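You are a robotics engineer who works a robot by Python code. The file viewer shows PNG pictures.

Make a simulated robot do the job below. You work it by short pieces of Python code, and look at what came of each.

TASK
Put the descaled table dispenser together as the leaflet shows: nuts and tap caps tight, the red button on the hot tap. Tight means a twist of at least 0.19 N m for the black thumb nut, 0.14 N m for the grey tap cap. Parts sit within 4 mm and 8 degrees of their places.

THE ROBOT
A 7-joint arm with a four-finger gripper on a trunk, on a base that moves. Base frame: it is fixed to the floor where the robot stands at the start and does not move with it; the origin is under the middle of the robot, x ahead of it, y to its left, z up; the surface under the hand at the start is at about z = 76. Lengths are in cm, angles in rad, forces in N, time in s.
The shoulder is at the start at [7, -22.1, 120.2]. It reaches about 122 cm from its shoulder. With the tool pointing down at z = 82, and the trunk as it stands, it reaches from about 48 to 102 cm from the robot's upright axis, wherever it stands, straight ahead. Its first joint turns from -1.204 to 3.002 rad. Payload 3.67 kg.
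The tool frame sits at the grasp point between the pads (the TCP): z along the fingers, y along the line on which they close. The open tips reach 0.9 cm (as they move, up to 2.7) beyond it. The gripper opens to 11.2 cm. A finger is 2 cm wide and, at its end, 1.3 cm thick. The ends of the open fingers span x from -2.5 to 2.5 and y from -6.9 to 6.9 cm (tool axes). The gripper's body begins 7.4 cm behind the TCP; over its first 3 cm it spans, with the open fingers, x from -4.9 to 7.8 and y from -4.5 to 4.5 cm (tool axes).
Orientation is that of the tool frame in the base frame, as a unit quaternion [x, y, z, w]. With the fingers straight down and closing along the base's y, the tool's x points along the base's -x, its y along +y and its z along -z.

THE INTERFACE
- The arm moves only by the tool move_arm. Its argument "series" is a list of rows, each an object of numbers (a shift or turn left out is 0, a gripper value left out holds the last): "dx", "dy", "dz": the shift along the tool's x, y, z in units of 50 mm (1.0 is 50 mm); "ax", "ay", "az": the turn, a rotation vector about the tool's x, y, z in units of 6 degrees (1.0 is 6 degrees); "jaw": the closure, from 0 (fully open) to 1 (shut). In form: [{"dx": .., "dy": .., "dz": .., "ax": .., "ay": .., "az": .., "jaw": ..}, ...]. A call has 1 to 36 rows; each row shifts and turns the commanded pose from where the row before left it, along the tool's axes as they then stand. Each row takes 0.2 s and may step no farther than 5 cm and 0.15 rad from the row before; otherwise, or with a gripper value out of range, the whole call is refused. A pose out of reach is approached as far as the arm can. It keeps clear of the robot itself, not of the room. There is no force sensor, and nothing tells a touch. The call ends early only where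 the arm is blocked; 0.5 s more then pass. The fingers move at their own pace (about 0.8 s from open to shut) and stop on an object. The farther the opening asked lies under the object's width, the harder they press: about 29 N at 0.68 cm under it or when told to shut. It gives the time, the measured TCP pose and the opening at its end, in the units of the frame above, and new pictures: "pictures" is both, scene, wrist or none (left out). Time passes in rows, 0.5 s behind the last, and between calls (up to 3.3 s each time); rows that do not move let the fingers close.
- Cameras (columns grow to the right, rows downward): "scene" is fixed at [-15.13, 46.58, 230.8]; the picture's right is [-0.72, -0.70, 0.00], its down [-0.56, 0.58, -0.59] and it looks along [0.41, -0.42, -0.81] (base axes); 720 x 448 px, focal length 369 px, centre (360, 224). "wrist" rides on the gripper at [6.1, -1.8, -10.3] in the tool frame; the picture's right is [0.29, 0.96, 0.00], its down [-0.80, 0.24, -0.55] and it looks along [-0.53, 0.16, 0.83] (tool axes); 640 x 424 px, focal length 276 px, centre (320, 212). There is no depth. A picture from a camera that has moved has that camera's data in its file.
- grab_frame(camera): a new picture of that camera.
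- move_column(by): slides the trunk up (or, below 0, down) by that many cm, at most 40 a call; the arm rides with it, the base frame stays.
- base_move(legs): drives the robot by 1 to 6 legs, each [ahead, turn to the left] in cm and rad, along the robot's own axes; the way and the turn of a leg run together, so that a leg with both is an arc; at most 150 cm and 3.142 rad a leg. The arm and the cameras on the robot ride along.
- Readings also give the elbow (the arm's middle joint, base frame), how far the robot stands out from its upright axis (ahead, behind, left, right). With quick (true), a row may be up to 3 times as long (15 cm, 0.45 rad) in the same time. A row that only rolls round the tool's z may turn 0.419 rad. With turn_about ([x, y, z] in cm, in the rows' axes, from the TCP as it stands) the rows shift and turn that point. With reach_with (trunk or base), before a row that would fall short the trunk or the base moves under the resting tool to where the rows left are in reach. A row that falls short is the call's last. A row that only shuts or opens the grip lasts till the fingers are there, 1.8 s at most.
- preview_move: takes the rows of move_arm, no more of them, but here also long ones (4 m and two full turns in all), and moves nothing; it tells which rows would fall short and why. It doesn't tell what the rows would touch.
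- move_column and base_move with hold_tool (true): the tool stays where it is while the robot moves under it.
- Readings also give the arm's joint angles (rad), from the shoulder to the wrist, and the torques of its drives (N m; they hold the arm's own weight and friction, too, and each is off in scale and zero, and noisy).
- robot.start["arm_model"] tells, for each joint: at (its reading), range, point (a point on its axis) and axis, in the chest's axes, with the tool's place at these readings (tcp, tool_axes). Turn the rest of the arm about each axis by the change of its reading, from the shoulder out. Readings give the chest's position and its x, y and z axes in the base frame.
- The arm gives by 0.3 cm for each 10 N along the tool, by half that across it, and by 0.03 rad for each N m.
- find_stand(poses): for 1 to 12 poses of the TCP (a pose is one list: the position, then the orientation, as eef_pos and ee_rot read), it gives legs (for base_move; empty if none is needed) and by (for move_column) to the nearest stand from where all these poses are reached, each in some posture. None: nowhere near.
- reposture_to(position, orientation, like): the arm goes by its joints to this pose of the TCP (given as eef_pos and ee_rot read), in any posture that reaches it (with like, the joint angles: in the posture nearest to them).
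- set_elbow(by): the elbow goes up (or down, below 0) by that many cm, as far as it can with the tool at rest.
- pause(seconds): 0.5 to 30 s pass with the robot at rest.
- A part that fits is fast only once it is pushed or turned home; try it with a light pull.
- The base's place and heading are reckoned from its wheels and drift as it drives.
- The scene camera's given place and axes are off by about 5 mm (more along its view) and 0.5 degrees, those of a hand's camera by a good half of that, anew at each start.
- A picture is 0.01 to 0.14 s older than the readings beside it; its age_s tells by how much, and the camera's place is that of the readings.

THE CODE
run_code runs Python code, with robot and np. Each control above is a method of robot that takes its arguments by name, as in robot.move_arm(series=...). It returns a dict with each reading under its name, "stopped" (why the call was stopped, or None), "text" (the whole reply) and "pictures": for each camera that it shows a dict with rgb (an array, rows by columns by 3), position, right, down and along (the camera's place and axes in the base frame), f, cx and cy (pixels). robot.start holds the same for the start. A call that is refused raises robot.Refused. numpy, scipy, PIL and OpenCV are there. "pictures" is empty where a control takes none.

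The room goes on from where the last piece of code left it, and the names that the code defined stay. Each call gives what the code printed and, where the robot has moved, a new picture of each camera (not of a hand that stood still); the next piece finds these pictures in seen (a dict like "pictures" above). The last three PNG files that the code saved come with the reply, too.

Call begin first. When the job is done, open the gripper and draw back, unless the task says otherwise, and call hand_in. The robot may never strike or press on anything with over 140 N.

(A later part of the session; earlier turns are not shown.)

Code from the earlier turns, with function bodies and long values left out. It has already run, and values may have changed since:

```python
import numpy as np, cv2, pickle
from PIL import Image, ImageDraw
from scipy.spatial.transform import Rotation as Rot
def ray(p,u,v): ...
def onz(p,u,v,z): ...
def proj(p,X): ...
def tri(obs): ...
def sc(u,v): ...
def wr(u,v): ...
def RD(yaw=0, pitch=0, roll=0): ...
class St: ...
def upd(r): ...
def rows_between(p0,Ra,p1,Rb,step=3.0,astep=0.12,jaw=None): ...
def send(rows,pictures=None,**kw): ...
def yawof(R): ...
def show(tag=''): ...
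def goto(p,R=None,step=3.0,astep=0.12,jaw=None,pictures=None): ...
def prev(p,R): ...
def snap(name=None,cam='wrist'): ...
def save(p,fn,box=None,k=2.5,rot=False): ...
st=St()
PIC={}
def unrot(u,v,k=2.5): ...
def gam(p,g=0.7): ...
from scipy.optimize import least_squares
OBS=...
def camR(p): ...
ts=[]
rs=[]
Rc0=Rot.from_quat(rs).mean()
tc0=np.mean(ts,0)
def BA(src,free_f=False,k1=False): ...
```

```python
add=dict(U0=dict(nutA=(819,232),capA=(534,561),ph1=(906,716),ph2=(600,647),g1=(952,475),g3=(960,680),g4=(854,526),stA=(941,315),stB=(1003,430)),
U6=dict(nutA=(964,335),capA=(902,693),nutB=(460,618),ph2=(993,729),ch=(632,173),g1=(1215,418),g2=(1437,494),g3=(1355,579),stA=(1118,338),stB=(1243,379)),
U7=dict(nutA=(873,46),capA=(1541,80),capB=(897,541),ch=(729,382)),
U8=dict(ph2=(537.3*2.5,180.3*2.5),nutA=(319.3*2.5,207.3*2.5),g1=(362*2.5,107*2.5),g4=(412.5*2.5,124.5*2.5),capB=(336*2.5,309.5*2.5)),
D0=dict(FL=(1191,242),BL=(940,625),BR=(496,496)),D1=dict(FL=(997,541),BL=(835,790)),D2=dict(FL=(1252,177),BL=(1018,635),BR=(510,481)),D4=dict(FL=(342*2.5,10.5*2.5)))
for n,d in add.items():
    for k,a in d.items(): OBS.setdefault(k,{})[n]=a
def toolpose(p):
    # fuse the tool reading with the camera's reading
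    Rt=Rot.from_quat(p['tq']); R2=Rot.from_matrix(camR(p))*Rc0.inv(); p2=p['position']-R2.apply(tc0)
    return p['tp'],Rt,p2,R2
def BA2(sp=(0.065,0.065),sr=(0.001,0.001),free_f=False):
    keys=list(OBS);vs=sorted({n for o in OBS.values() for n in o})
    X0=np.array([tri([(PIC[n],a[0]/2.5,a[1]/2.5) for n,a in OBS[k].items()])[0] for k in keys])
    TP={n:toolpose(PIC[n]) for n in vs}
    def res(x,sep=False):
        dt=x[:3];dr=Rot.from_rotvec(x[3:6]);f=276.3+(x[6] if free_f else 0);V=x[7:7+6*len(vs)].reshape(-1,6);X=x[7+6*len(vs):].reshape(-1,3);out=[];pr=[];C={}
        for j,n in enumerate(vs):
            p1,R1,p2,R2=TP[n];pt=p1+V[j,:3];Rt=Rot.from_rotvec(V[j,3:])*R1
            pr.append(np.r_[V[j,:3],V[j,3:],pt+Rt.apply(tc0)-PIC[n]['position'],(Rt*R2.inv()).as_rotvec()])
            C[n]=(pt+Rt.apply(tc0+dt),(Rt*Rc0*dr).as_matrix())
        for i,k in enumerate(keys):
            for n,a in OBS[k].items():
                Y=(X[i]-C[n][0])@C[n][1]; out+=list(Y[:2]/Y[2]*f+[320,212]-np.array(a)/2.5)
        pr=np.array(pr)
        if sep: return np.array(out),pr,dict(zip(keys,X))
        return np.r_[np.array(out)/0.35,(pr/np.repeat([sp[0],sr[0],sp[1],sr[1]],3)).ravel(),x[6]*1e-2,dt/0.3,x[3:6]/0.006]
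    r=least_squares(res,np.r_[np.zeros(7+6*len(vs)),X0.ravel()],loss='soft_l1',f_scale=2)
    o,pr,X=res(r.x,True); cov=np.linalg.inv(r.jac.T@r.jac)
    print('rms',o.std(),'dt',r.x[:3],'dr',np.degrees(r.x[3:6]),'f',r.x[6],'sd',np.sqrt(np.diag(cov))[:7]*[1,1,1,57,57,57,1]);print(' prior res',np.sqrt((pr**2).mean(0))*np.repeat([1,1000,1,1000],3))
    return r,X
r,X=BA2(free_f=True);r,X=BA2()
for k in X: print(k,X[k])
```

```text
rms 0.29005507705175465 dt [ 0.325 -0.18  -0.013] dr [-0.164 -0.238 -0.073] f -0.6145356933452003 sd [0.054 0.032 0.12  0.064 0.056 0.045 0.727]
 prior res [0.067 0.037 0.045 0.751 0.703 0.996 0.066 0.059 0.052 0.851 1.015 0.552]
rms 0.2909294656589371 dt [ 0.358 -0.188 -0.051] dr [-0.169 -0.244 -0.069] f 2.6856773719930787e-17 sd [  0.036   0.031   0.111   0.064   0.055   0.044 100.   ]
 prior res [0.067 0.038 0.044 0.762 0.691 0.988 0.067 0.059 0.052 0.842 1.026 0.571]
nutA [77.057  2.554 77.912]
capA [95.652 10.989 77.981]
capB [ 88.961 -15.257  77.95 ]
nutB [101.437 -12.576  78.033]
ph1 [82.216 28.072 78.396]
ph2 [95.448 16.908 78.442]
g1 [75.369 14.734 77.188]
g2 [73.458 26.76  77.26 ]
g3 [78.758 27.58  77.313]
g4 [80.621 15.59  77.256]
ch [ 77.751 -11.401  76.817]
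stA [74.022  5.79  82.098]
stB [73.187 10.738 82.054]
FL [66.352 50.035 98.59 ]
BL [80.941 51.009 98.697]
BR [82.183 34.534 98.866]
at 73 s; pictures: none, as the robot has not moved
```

```python
tc=tc0+r.x[:3]; Rc=Rc0*Rot.from_rotvec(r.x[3:6])
def toolcam():
    M=Rc.as_matrix(); return dict(position=tc,right=M[:,0],down=M[:,1],along=M[:,2],f=276.3,cx=320.,cy=212.)
def ony(p,u,v,y):
    o,d=ray(p,u,v); return o+d*(y-o[1])/d[1]
TC=toolcam()
for a,y in [((1153,468),5.6),((1092,551),5.6),((1070,591),5.6),((1021,659),5.6),((1318,645),5.6),((1220,735),5.6),((506,279),-5.6),((503,397),-5.6),((497,447),-5.6),((494,540),-5.6),((333,392),-5.6)]:
    print(a,ony(TC,a[0]/2.5,a[1]/2.5,y))
goto([76,12,98],RD(0,0));show()
ims=[]
for j in (0.2,0.4,0.6,0.8,0.9,1.0):
    send([dict(jaw=j)]); print(j,st.w,st.r['time'],st.p); snap('J%d'%(j*100))
def mont(ps,fn,box=None,k=2,cols=2):
    ims=[]
    for p in ps:
        im=Image.fromarray(p['rgb'])
        if box: im=im.crop(box)
        ims.append(im.resize((int(im.width*k),int(im.height*k)),Image.BICUBIC))
    w,h=ims[0].size;rows=(len(ims)+cols-1)//cols
    o=Image.new('RGB',(w*cols,h*rows))
    for i,im in enumerate(ims): o.paste(im,((i%cols)*w,(i//cols)*h))
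    o.save(fn)
save(gam(PIC['J40']),'a.png');save(gam(PIC['J80']),'b.png');save(gam(PIC['J100']),'c.png')
```

```text
(1153, 468) [2.597 5.6   0.529]
(1092, 551) [0.588 5.6   0.685]
(1070, 591) [-0.355  5.6    0.566]
(1021, 659) [-2.439  5.6    0.683]
(1318, 645) [ 2.694  5.6   -4.099]
(1220, 735) [ 0.841  5.6   -3.988]
(506, 279) [ 2.643 -5.6    0.455]
(503, 397) [ 0.567 -5.6    0.661]
(497, 447) [-0.342 -5.6    0.515]
(494, 540) [-2.519 -5.6    0.67 ]
(333, 392) [ 2.742 -5.6   -4.151]
 p [76.06 11.9  98.1 ] yaw 0.5 z-axis [-0.002, 0.002, -1.0] w 11.2 q [ 2.108  0.787  0.846  1.854 -1.276 -1.171  1.192] t 75.8
0.2 8.96 76.3 [76.09 11.93 98.06]
0.4 6.68 76.9 [76.05 11.86 98.06]
0.6 4.51 77.5 [76.01 11.89 98.02]
0.8 2.19 78.2 [76.04 11.87 98.06]
0.9 1.1 78.8 [76.03 11.88 98.12]
1.0 0.0 79.4 [76.07 11.83 98.08]
at 79 s; pictures: scene, wrist, a.png, b.png, c.png
```

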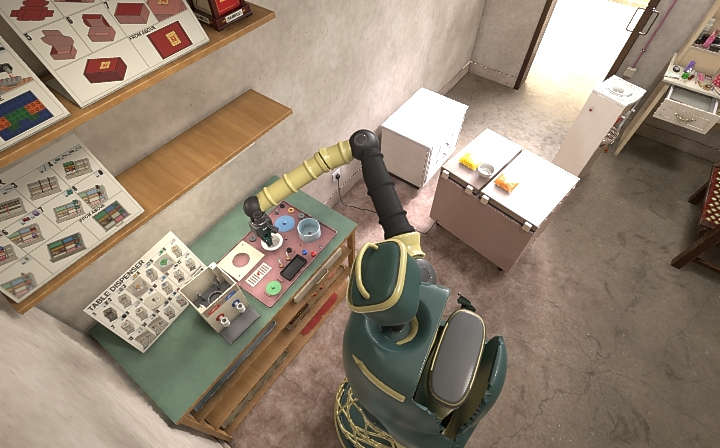

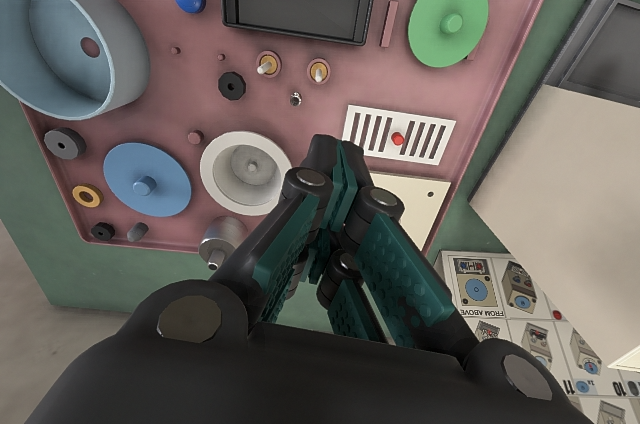

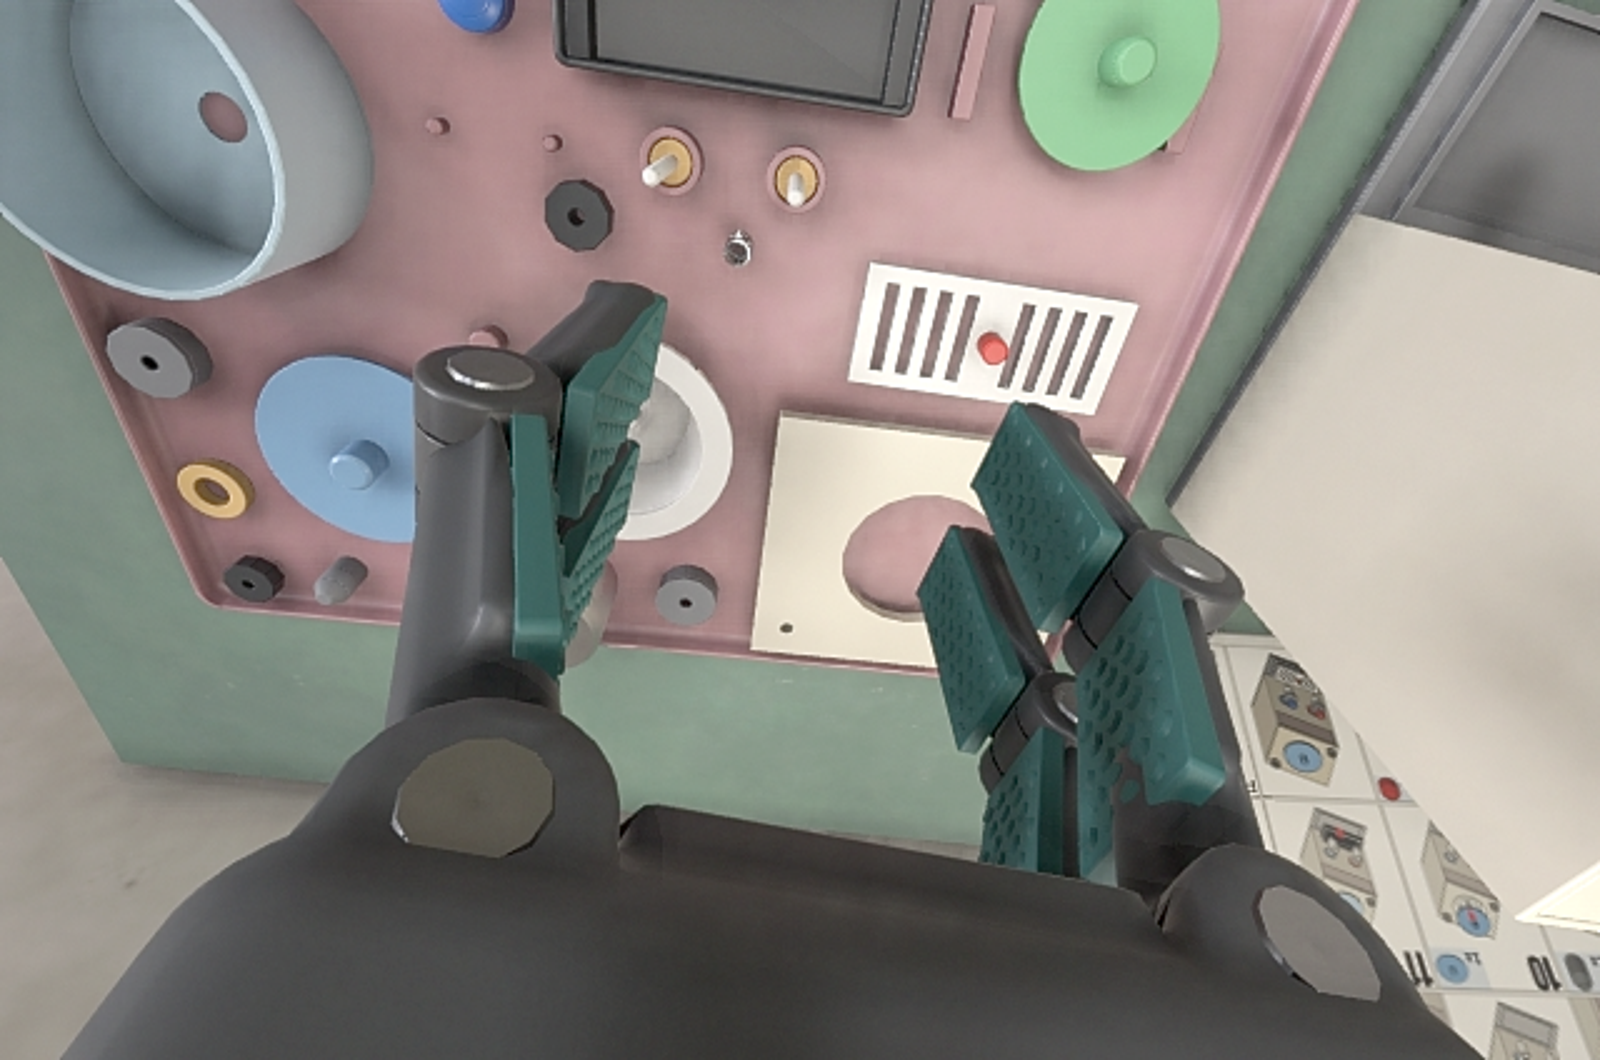

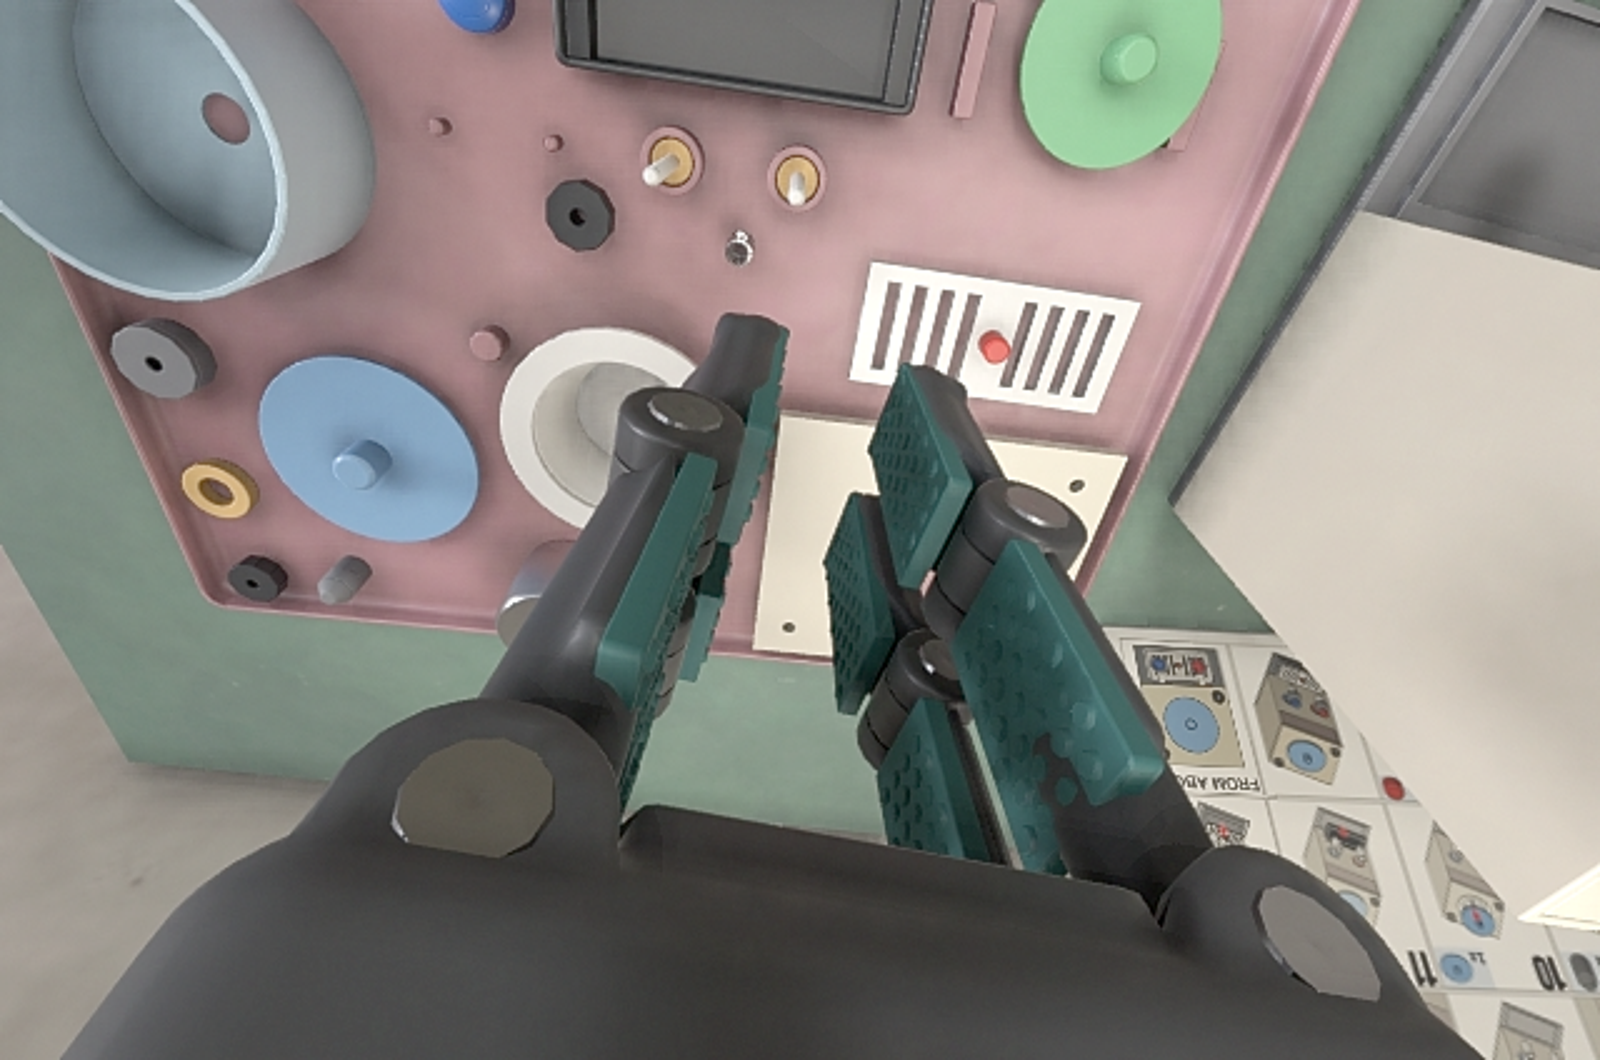

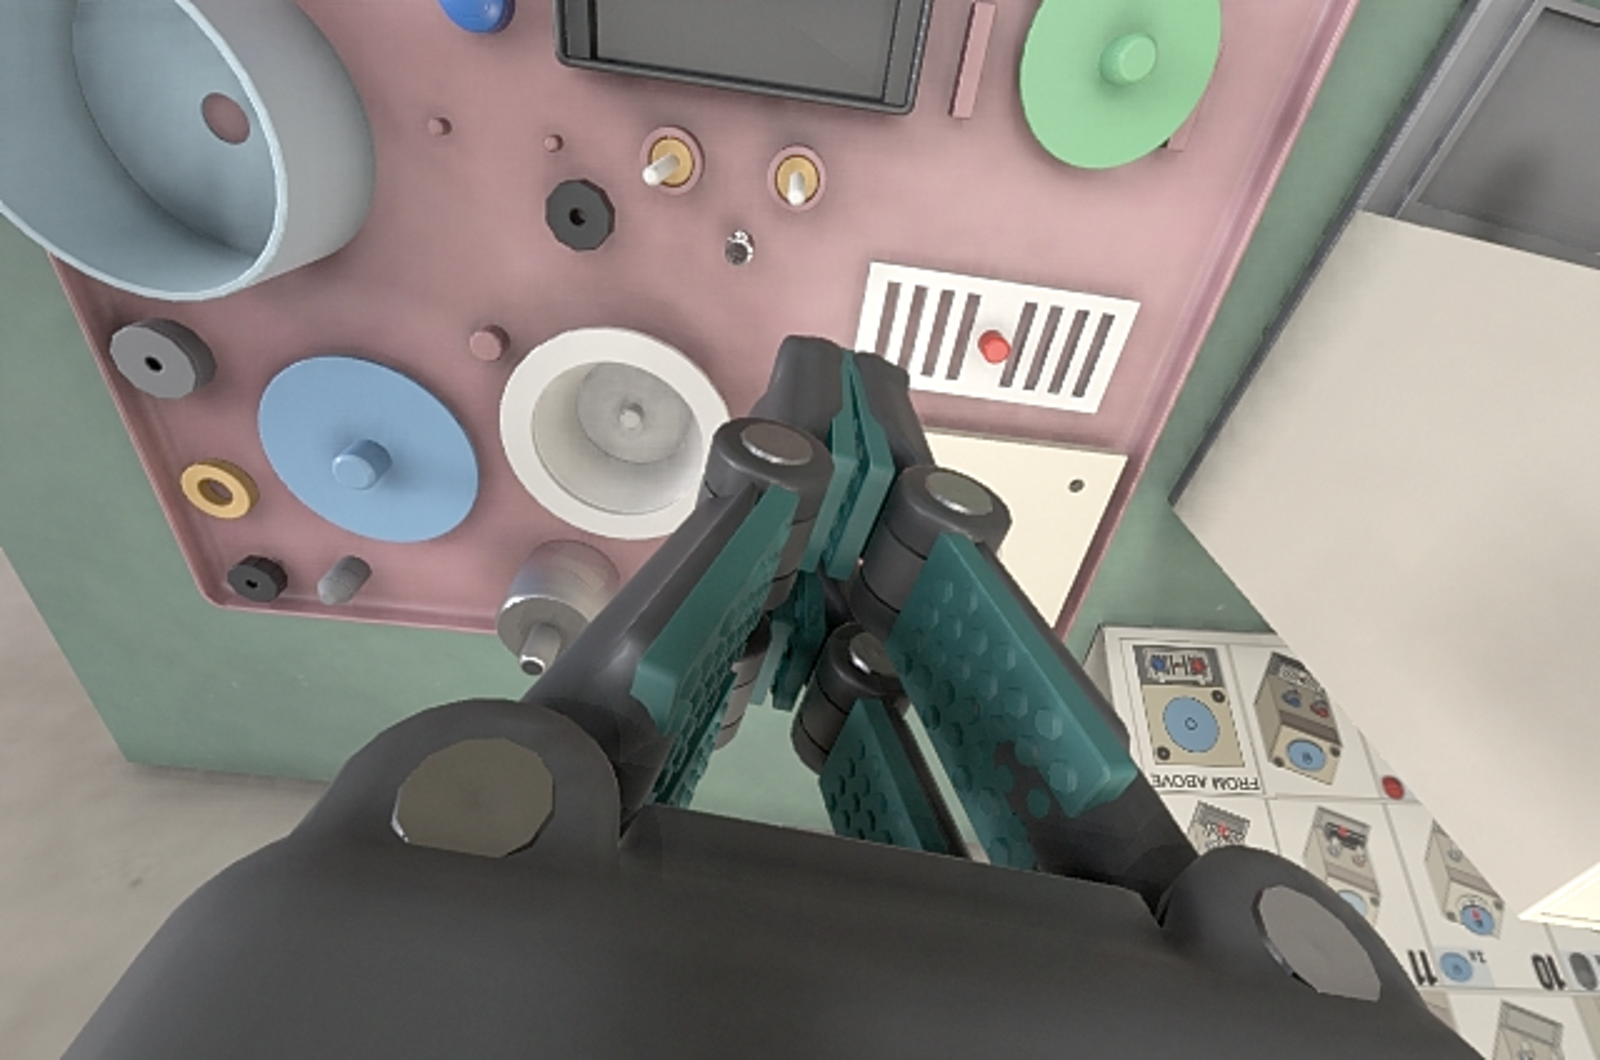

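```python
def onx(p,u,v,x):
    o,d=ray(p,u,v); return o+d*(x-o[0])/d[0]
for w,a,b in [(11.2,(1153,468),(506,279)),(6.68,(1015,403),(666,297)),(2.19,(905,365),(787,328)),(0,(855,353),(851,351))]:
    print(w,onx(TC,a[0]/2.5,a[1]/2.5,2.6),onx(TC,b[0]/2.5,b[1]/2.5,2.6))
# pivots
print('base pivot',onx(TC,475/2.5,797/2.5,2.9),onx(TC,1315/2.5,942/2.5,2.9))
print('knuckle open',onx(TC,178/2.5,357/2.5,2.7),onx(TC,1403/2.5,672/2.5,2.7))
print('knuckle 6.68',onx(TC,490/2.5,368/2.5,2.7),onx(TC,1193/2.5,558/2.5,2.7))
print('knuckle 2.19',onx(TC,684/2.5,410/2.5,2.7),onx(TC,1036/2.5,506/2.5,2.7))
print('knuckle 0',onx(TC,776/2.5,443/2.5,2.7),onx(TC,962/2.5,492/2.5,2.7))
open('/workdir/runs/start0/h3.py','w').write('''
from scipy.optimize import least_squares
def fused(p):
    p1,R1,p2,R2=toolpose(p)
    R=R1*Rot.from_rotvec((R1.inv()*R2).as_rotvec()*0.5)
    p2=p['position']-R.apply(tc0)
    return 0.6*p1+0.4*p2,R
def mkcam(pt,Rt,p=None):
    M=(Rt*Rc).as_matrix()
    c=dict(position=pt+Rt.apply(tc),right=M[:,0],down=M[:,1],along=M[:,2],f=276.3,cx=320.,cy=212.,pt=np.array(pt),Rt=Rt)
    if p is not None: c['rgb']=p['rgb']; c['w']=p['w']
    return c
def cam(n):
    p=PIC[n] if isinstance(n,str) else n
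    if 'fit' in p: return mkcam(p['fit'][0],Rot.from_quat(p['fit'][1]),p)
    return mkcam(*fused(p),p)
def tcam(n):
    p=PIC[n] if isinstance(n,str) else n
    return mkcam(np.zeros(3),Rot.identity(),p)
def circ(c,r,n=48,R=None,a0=0,a1=360):
    a=np.radians(np.linspace(a0,a1,n,endpoint=(a1-a0)<360))
    P=np.stack([np.cos(a),np.sin(a),0*a],1);T=np.stack([-np.sin(a),np.cos(a),0*a],1)
    if R is not None: P=R.apply(P);T=R.apply(T)
    return np.asarray(c,float)+r*P,T
def seg(A,B,n=20,m=0.06):
    A=np.asarray(A,float);B=np.asarray(B,float);t=np.linspace(m,1-m,n)[:,None]
    return A+(B-A)*t,np.tile((B-A)/np.linalg.norm(B-A),(n,1))
def cat(L): return np.concatenate([a for a,b in L]),np.concatenate([b for a,b in L])
def edges(c,P,T,rng=3.0,mask=None,minmag=6):
    uv=proj(c,P);t=proj(c,P+T*0.01)-uv;t/=np.linalg.norm(t,axis=1)[:,None]+1e-12;nr=np.stack([-t[:,1],t[:,0]],1)
    im=c['rgb'].astype(np.float32)
    s=np.arange(-rng-1,rng+1.01,0.25)
    acc=0
    for o in(-0.8,0,0.8):
        G=uv[:,None,:]+nr[:,None,:]*s[None,:,None]+t[:,None,:]*o-0.5
        acc=acc+cv2.remap(im,G[...,0].astype(np.float32),G[...,1].astype(np.float32),cv2.INTER_CUBIC,borderMode=cv2.BORDER_REPLICATE)/3
    g=np.linalg.norm(acc[:,4:]-acc[:,:-4],axis=2);sg=s[2:-2]
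    wgt=g*np.exp(-0.5*(sg/(rng*0.9))**2)
    pk=np.zeros_like(g,bool);pk[:,1:-1]=(g[:,1:-1]>=g[:,:-2])&(g[:,1:-1]>g[:,2:])
    i=np.argmax(wgt*pk,1);ok=pk[np.arange(len(i)),i];i=i.clip(1,g.shape[1]-2);k=np.arange(len(i))
    a,b,d=g[k,i-1],g[k,i],g[k,i+1];off=sg[i]+0.25*0.5*(a-d)/np.minimum(a-2*b+d,-1e-6)
    ok&=(b>minmag)&(uv[:,0]>3)&(uv[:,0]<637)&(uv[:,1]>3)&(uv[:,1]<421)&((P-c['position'])@c['along']>2)
    if mask is not None:
        ok&=~mask[uv[:,1].clip(0,423).astype(int),uv[:,0].clip(0,639).astype(int)]
    return uv+nr*off[:,None],nr,ok,b
def draw(c,curves,fn=None,box=None,k=3,g=0.8,pts=None):
    box=box or (0,0,640,424)
    im=Image.fromarray(gam(c,g)['rgb']).crop(box);im=im.resize((int(im.width*k),int(im.height*k)),Image.BICUBIC);d=ImageDraw.Draw(im)
    cols=['red','lime','cyan','yellow','magenta','orange']
    for j,cv in enumerate(curves):
        P=cv[0] if isinstance(cv,tuple) else np.atleast_2d(cv)
        P=P[(P-c['position'])@c['along']>1]
        for u,v in (proj(c,P)-box[:2])*k:
            d.ellipse([u-1.2,v-1.2,u+1.2,v+1.2],fill=cols[j%6])
    if fn: im.save(fn)
    return im
def around(c,X,r=50):
    u,v=proj(c,X);u=int(round(u));v=int(round(v));return (u-r,v-r,u+r,v+r)
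def sheet(ims,fn,cols=3):
    w=max(i.width for i in ims);h=max(i.height for i in ims);o=Image.new('RGB',(w*cols,h*((len(ims)+cols-1)//cols)))
    for i,im in enumerate(ims): o.paste(im,((i%cols)*w,(i//cols)*h))
    o.save(fn)
def fit(model,x0,cams,rngs=(4,2.5,1.5),mask='auto',prior=None,verb=True,minmag=6):
    # model(x,c)->(P,T)
    x=np.array(x0,float)
    for rng in rngs:
        E=[]
        for c in cams:
            P,T=model(x,c);m=(MOPEN if c['w']>11 else MBODY) if isinstance(mask,str) else mask
            E.append(edges(c,P,T,rng,m,minmag))
        def res(x):
            o=[((proj(c,model(x,c)[0])-e[0])*e[1]).sum(1)[e[2]] for c,e in zip(cams,E)]
            if prior is not None: o.append((x-x0)/prior*0.5)
            return np.concatenate(o)
        r=least_squares(res,x,loss='cauchy',f_scale=0.5);x=r.x
    if verb: print('fit',x,'n',len(r.fun),'med %.2f'%np.median(np.abs(r.fun)),'inl %.2f'%np.mean(np.abs(r.fun)<0.7))
    return x
''')
exec(open('/workdir/runs/start0/h3.py').read())
def polymask(polys,dil=5):
    m=np.zeros((424,640),np.uint8)
    for P in polys: cv2.fillPoly(m,[np.round(np.array(P)/2.5).astype(np.int32)],1)
    return cv2.dilate(m,np.ones((dil,dil),np.uint8))>0
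body=[(55,1060),(170,900),(290,835),(380,730),(450,698),(530,702),(600,750),(622,820),(650,803),(1145,888),(1165,900),(1230,842),(1320,875),(1400,960),(1490,1060)]
lf=[(62,370),(90,338),(180,328),(265,343),(400,280),(420,258),(510,272),(505,400),(500,545),(450,600),(460,700),(260,860),(200,765),(145,630),(160,585),(105,550)]
rf=[(1150,465),(1210,485),(1335,630),(1400,640),(1470,705),(1440,755),(1400,775),(1370,920),(1120,900),(1095,850),(1018,660),(1065,590),(1110,590),(1090,550)]
MBODY=polymask([body]);MOPEN=polymask([body,lf,rf])
send([dict(jaw=0)]);show()
```

```text
11.2 [2.6   5.595 0.522] [ 2.6   -5.64   0.576]
6.68 [2.6   3.265 1.827] [ 2.6   -3.398  1.964]
2.19 [2.6   1.091 2.135] [ 2.6   -1.205  2.241]
0 [2.6   0.092 1.971] [2.6   0.018 2.017]
base pivot [ 2.9   -2.801 -8.063] [ 2.9    2.497 -8.051]
knuckle open [ 2.7   -6.94  -4.161] [ 2.7    6.736 -4.229]
knuckle 6.68 [ 2.7   -4.679 -2.706] [ 2.7    4.598 -2.715]
knuckle 2.19 [ 2.7   -2.458 -2.431] [ 2.7    2.33  -2.437]
knuckle 0 [ 2.7   -1.275 -2.648] [ 2.7    1.218 -2.612]
 p [76.01 11.9  98.08] yaw 0.1 z-axis [-0.002, 0.006, -1.0] w 11.19 q [ 2.11   0.784  0.843  1.854 -1.274 -1.168  1.196] t 80.6
at 81 s; pictures: scene, wrist
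```

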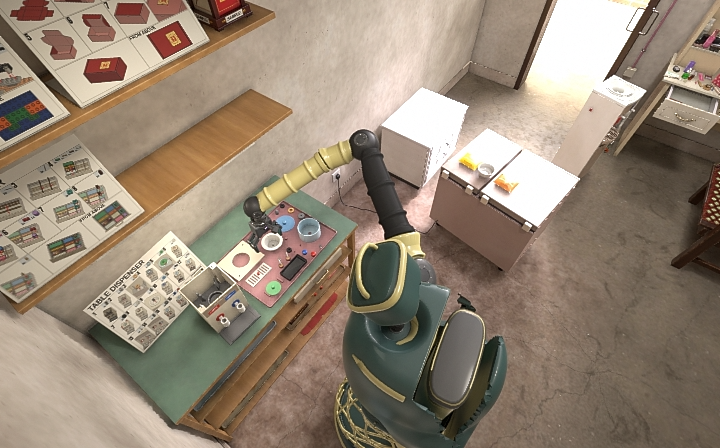

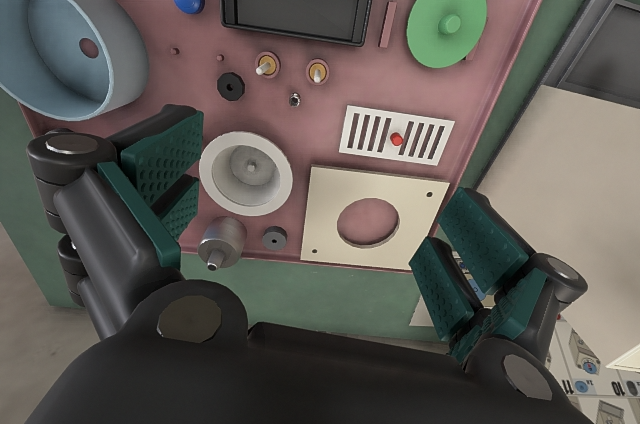

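```python
def tipz(w): return -3.0+np.sqrt(5.7**2-(w/2-1.4)**2)
def T25(**o):
    X,e=tri([(cam(n),a[0]/2.5,a[1]/2.5) for n,a in o.items()]);return X,np.abs(e).max()
G={}
G['hotneck']=T25(U7=(1461,369),T5=(818,754),U6=(783,757),J100=(531,667))
G['ring']=T25(T4=(685,641),U7=(1019,565),J100=(213,490))
G['cold']=T25(T3=(749,589),T4=(800,185),U7=(709,443))
G['gknob']=T25(T0=(983,86),T1=(990,391),T2=(1311,410),J100=(1134,56),U1=(882,579))
G['bknob']=T25(T4=(878,585),T5=(599,567),U6=(634,531),U0=(328,158),U7=(1056,448))
G['cup']=T25(T5=(891,476),U0=(654,406),U6=(935,543))
G['cuppin']=T25(T5=(881,464),U0=(667,393),U6=(925,521),U7=(1161,70),U1=(566,74),T0=(564,531))
G['pincap']=T25(T4=(812,742),U0=(112,213),J100=(331,590))
G['red']=T25(T2=(643,341),T3=(954,326),U7=(508,99),U3=(1002,512))
G['blue']=T25(T2=(697,448),T3=(985,423),U7=(637,91),U3=(1013,441),U6=(955,111))
G['sprA']=T25(T0=(640,341),T5=(1003,263),U0=(895,388),U3=(849,232),U6=(1108,396))
G['sprB']=T25(T3=(824,328),U7=(498,257),U4=(726,510))
G['gridknob']=T25(T0=(922,395),T5=(1275,319),U3=(502,35),U1=(677,501))
G['pl1']=T25(T0=(718,499),T5=(1045,431),U1=(598,303),U0=(789,510))
G['pl2']=T25(T0=(1090,482),T5=(1423,412),U1=(580,586),U0=(950,725))
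G['pl4']=T25(T0=(740,760),U1=(170,193),U0=(551,639),U6=(951,743))
G['dt1']=T25(T0=(428,191),T2=(780,492),T5=(822,101),U6=(1016,190),U3=(962,410))
G['dt2']=T25(T0=(779,181),T2=(1104,477),T5=(1182,84),U6=(1333,303),U3=(660,336))
G['dt3']=T25(T1=(798,303),T2=(1124,322),T3=(1398,305),U6=(1457,131),U3=(648,438))
G['dt4']=T25(T2=(772,331),T3=(1078,313),U3=(916,503),U0=(1123,24))
G['peg']=T25(T4=(1035,413),T5=(732,410),U0=(615,215),U7=(983,241),U4=(648,48))
G['speck']=T25(T3=(703,163),T2=(352,167))
G['speck2']=T25(T3=(1240,170),T2=(952,174),T1=(626,161))
for k,v in G.items(): print(k,v)
```

```text
hotneck (array([96.821,  4.27 , 83.96 ]), np.float64(1.2))
ring (array([ 96.006, -14.108,  77.371]), np.float64(0.8))
cold (array([ 77.441, -11.411,  81.818]), np.float64(5.1))
gknob (array([65.968, 20.868, 79.126]), np.float64(2.5))
bknob (array([91.354, -6.231, 79.023]), np.float64(1.6))
cup (array([85.106,  5.779, 80.183]), np.float64(2.4))
cuppin (array([85.524,  6.047, 77.533]), np.float64(1.2))
pincap (array([99.773, -7.926, 78.984]), np.float64(1.5))
red (array([66.906, -4.289, 77.802]), np.float64(1.2))
blue (array([70.781, -2.038, 77.673]), np.float64(0.6))
sprA (array([76.383,  9.2  , 78.39 ]), np.float64(1.1))
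sprB (array([67.678, -9.575, 78.329]), np.float64(0.7))
gridknob (array([77.082, 21.114, 78.467]), np.float64(0.8))
pl1 (array([82.889, 12.964, 78.14 ]), np.float64(1.2))
pl2 (array([80.063, 29.702, 78.359]), np.float64(0.8))
pl4 (array([97.704, 15.468, 78.329]), np.float64(1.3))
dt1 (array([71.875,  1.324, 78.426]), np.float64(2.3))
dt2 (array([69.692, 14.058, 78.842]), np.float64(3.0))
dt3 (array([63.806, 13.094, 78.582]), np.float64(1.1))
dt4 (array([65.853,  0.316, 78.505]), np.float64(2.8))
peg (array([83.788, -0.885, 77.437]), np.float64(0.8))
speck (array([ 62.421, -14.93 ,  76.055]), np.float64(0.2))
speck2 (array([59.774,  6.295, 76.058]), np.float64(0.9))
at 81 s; pictures: none, as the robot has not moved
```

```python
TV=['T0','T1','T2','T3','T4','T5','U0','U1','U2','U3','U4','U5','U6','U7','U8']
CT=[cam(n) for n in TV]
hc=lambda x,c: circ(x[:3],x[3],60)
F={}
F['coldrim']=fit(hc,[77.8,-11.4,82,5.1],CT,rngs=(6,4,2.5,1.5))
F['coldhole']=fit(hc,[77.75,-11.4,76.8,0.85],CT)
F['cuprim']=fit(hc,[85.5,6.0,80.2,4.7],CT,rngs=(6,4,2.5,1.5))
F['cupin']=fit(hc,[85.5,6.0,80.2,3.5],CT,rngs=(6,4,2.5,1.5))
F['lid']=fit(hc,[91.35,-6.23,77.2,4.8],CT,rngs=(6,4,2.5,1.5))
tcirc=lambda x,c: circ(x[:3],x[3],60,Rot.from_rotvec([x[4],x[5],0]))
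F['green']=fit(tcirc,[66,20.5,77.6,3.6,0,0],CT,rngs=(8,5,2.5,1.5))
F['ring']=fit(hc,[96,-14.1,77.37,1.5],CT)
F['ringin']=fit(hc,[96,-14.1,77.37,.8],CT,rngs=(2,1.5))
cv=[hc(F[k],0) for k in('coldrim','coldhole','cuprim','cupin','lid','ring','ringin')]+[tcirc(F['green'],0)]
draw(cam('T4'),cv,'a.png',k=2.5);draw(cam('U6'),cv,'b.png',k=2.5);draw(cam('U8'),cv,'c.png',k=2.5);
```

```text
fit [ 77.913 -11.455  82.666   5.338] n 531 med 0.52 inl 0.65
fit [ 77.781 -11.385  76.93    0.864] n 578 med 0.30 inl 0.79
fit [85.431  5.988 80.409  5.208] n 568 med 0.39 inl 0.72
fit [85.431  5.99  80.425  3.83 ] n 574 med 0.28 inl 0.83
fit [91.422 -6.18  77.516  5.205] n 450 med 0.29 inl 0.91
fit [65.996 20.721 78.221  3.502 -0.     0.006] n 527 med 0.29 inl 0.81
fit [ 96.11  -14.077  77.374   1.596] n 280 med 0.21 inl 0.92
fit [ 96.12  -14.064  77.386   0.824] n 249 med 0.20 inl 0.94
at 81 s; pictures: a.png, b.png, c.png
```

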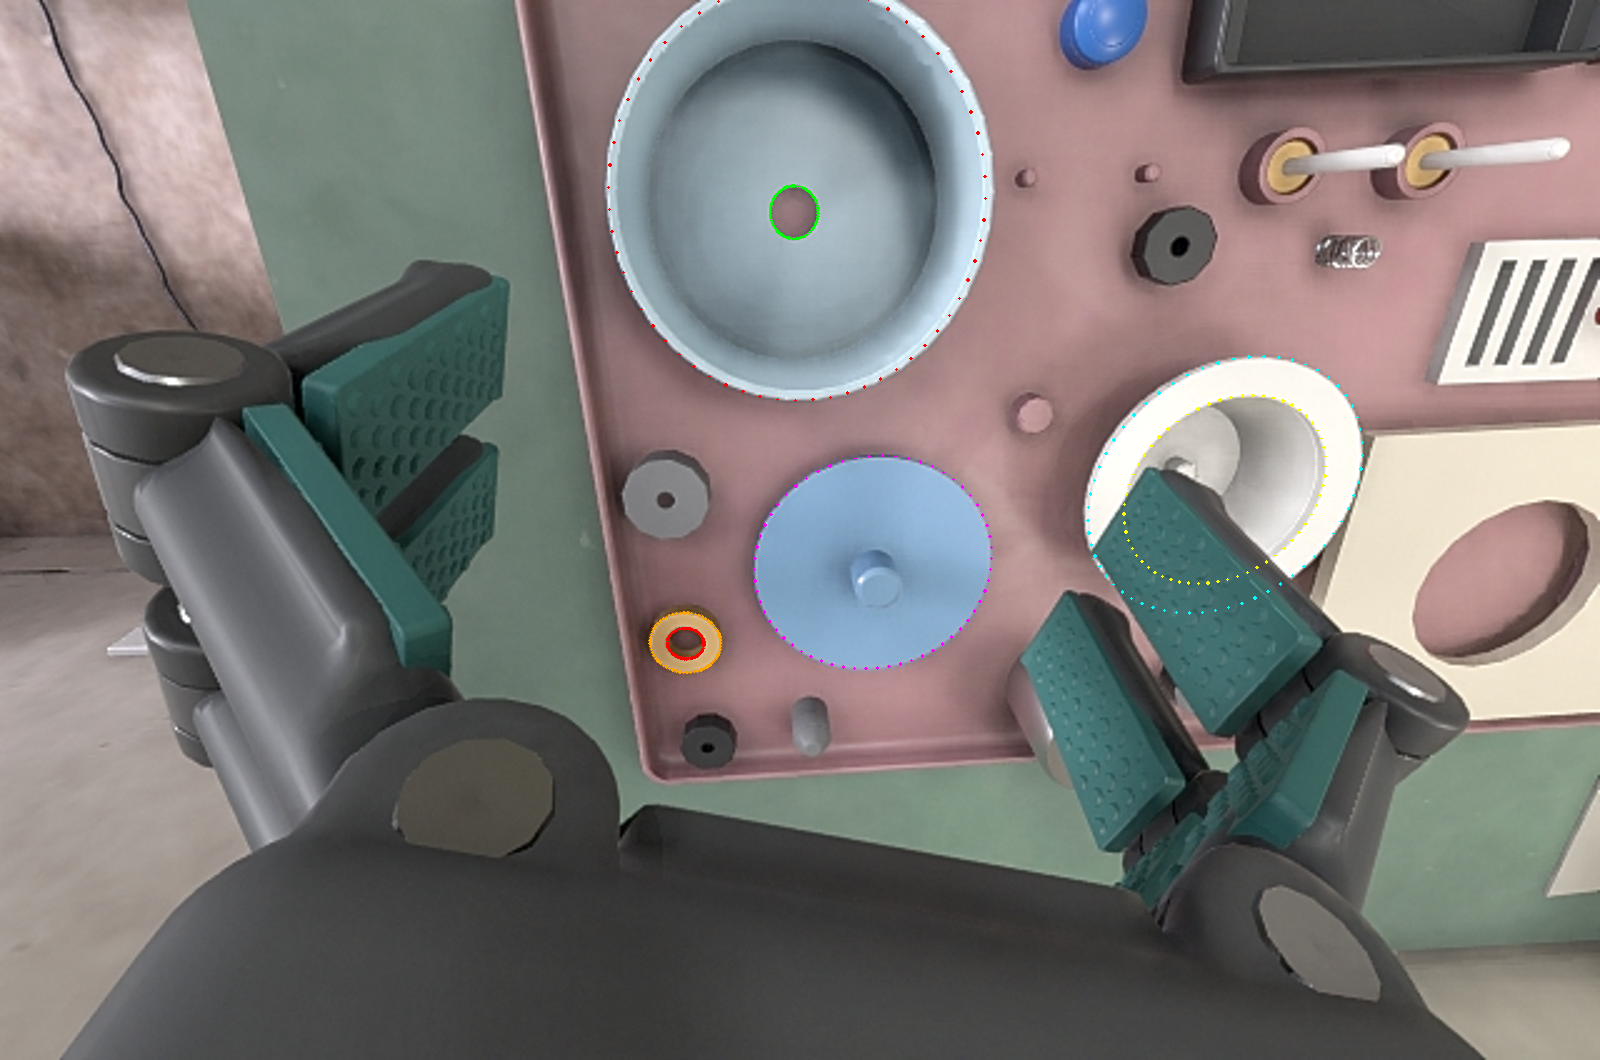

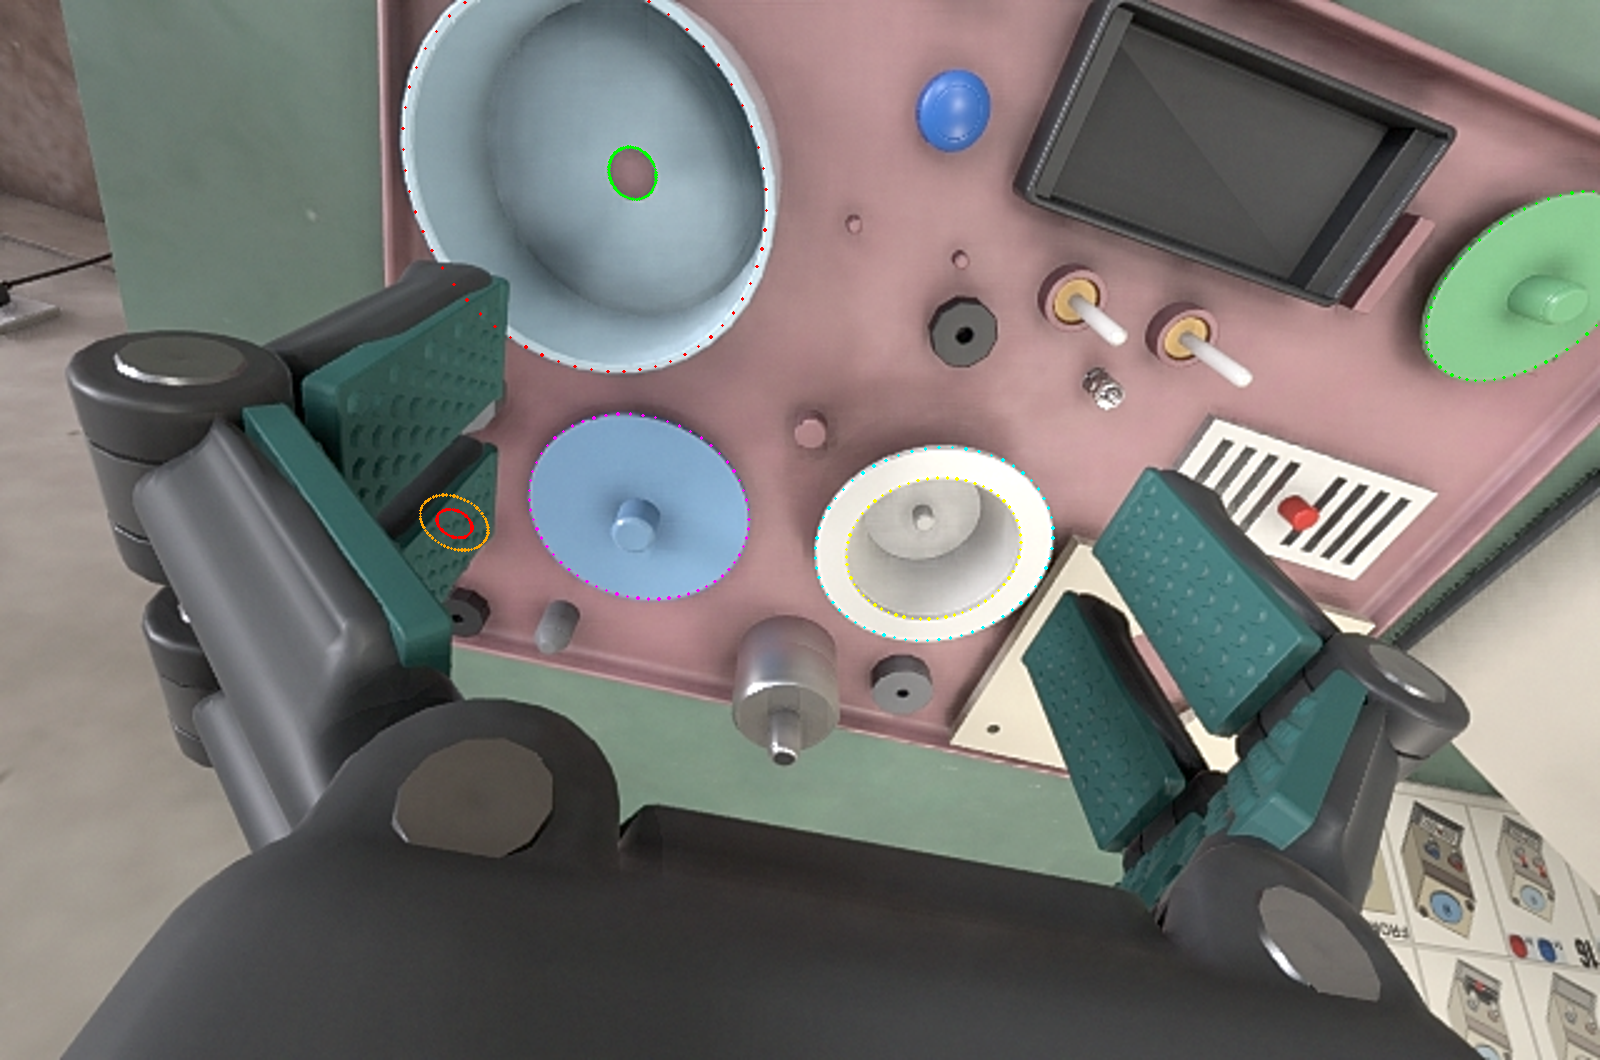

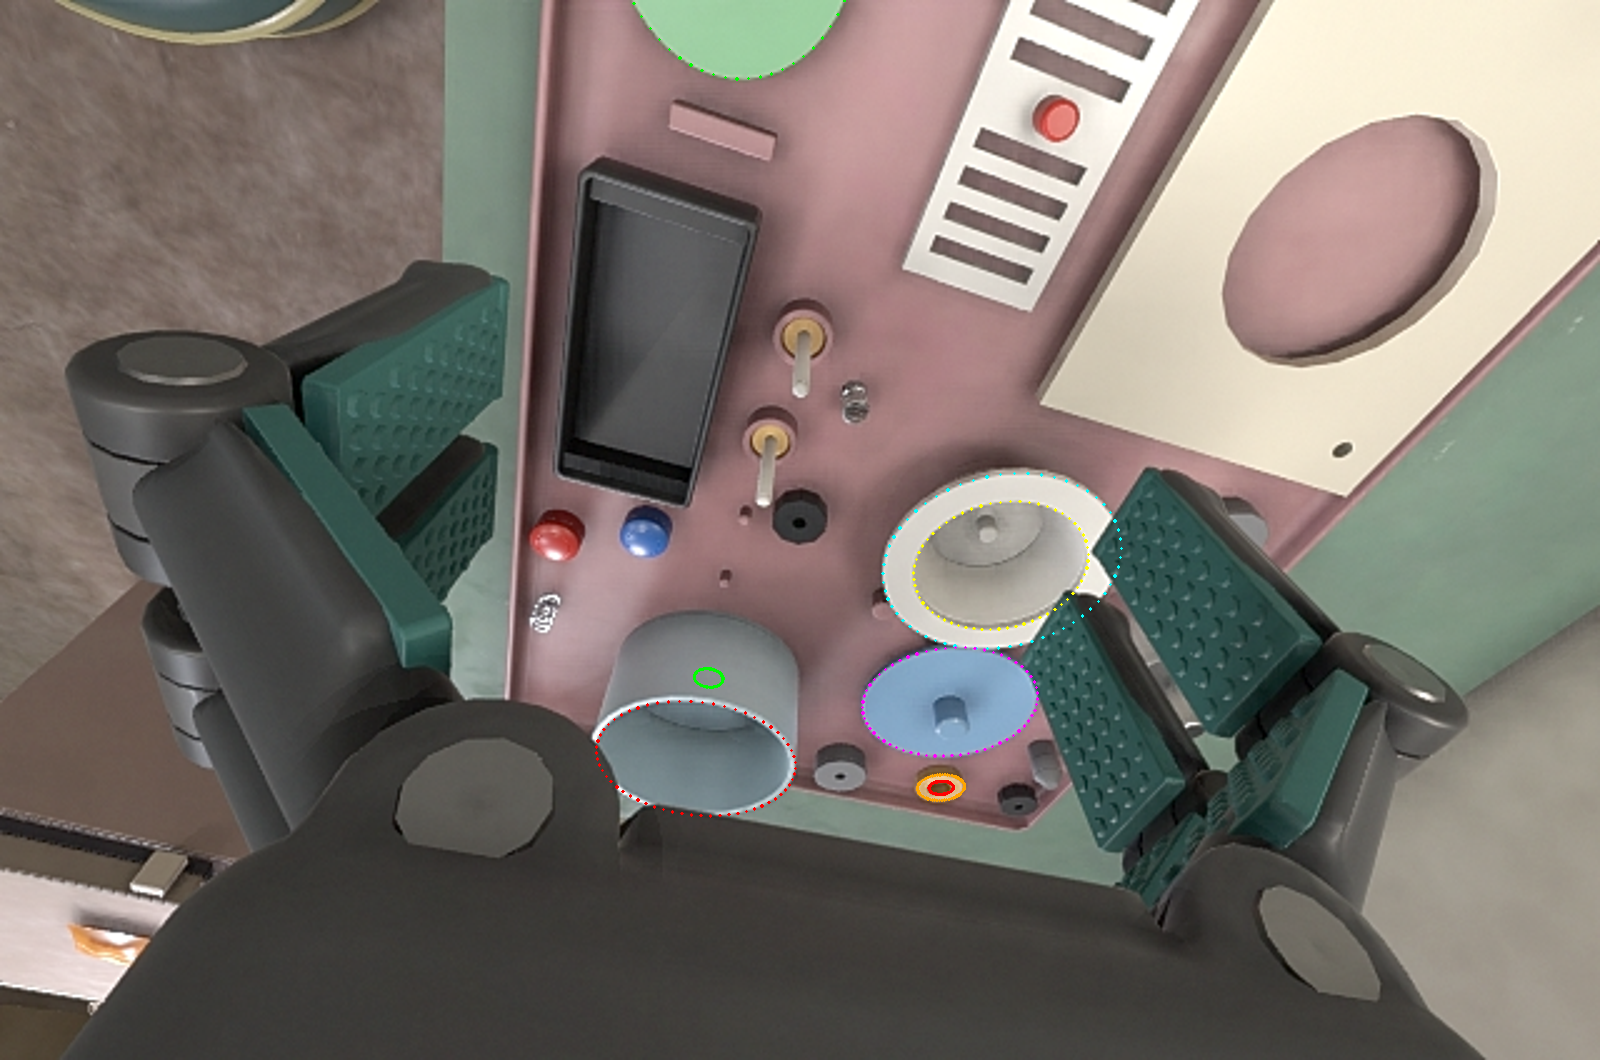

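```python
for k,o in dict(
 seat=dict(D0=(801,281),D2=(826,316),D4=(319*2.5,148*2.5)),
 studF=dict(D0=(1122,303),D1=(935,603),D2=(1209,211)),
 studB=dict(D0=(529,498),D2=(569,460)),
 studFb=dict(D0=(1093,284),D1=(927,568),D2=(1162,218)),
 studBb=dict(D0=(549,468),D2=(584,444)),
 taphot=dict(D1=(901,311),D0=(1036,14),D2=(1043,48),D4=(262*2.5,26.5*2.5)),
 tapcold=dict(D1=(717,238),D4=(205.5*2.5,95.5*2.5)),
 postFRtop=dict(D0=(741,179),D2=(766,147)),postFRstep=dict(D0=(722,156),D2=(778,184)),
 postBLtop=dict(D0=(861,458),D2=(904,470),D1=(776,640)),postBLstep=dict(D0=(851,423),D2=(889,441),D1=(771,607)),
 postBRtop=dict(D0=(657,393),D2=(692,399),D1=(601,596)),postBRstep=dict(D0=(685,366),D2=(714,384),D1=(626,567)),
 postFLtop=dict(D0=(958,255),D2=(999,247)),postFLstep=dict(D0=(928,256),D2=(962,262)),
 floorBL=dict(D0=(901,459),D2=(925,510),D1=(825,607)),
 floorFR=dict(D0=(668,27),D2=(697,75)),
 colF=dict(D0=(1058,297),D2=(1130,233),D1=(901,573)),
 baseFR=dict(D1=(682,86),T1=(1299,260)),
).items(): print(k,T25(**o))
save(gam(PIC['D3']),'a.png');save(gam(PIC['D4']),'b.png')
```

```text
seat (array([74.302, 42.215, 87.263]), np.float64(0.9))
studF (array([ 68.268,  48.26 , 100.755]), np.float64(1.1))
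studB (array([ 80.416,  36.019, 100.496]), np.float64(0.1))
studFb (array([68.291, 48.254, 98.787]), np.float64(0.5))
studBb (array([80.392, 36.025, 98.657]), np.float64(0.2))
taphot (array([62.622, 45.306, 89.731]), np.float64(1.1))
tapcold (array([63.237, 37.358, 89.412]), np.float64(0.1))
postFRtop (array([70.569, 38.015, 94.807]), np.float64(5.2))
postFRstep (array([70.793, 37.884, 91.034]), np.float64(4.1))
postBLtop (array([78.129, 46.587, 93.538]), np.float64(0.4))
postBLstep (array([77.531, 45.966, 92.014]), np.float64(0.4))
postBRtop (array([78.765, 38.248, 93.873]), np.float64(0.7))
postBRstep (array([78.198, 38.82 , 91.958]), np.float64(0.7))
postFLtop (array([69.795, 46.019, 93.43 ]), np.float64(0.2))
postFLstep (array([70.487, 45.53 , 91.676]), np.float64(0.1))
floorBL (array([80.525, 50.675, 86.429]), np.float64(0.6))
floorFR (array([68.202, 33.955, 87.429]), np.float64(0.6))
colF (array([68.97 , 47.647, 98.666]), np.float64(0.4))
baseFR (array([59.916, 32.782, 76.685]), np.float64(0.4))
at 81 s; pictures: a.png, b.png
```

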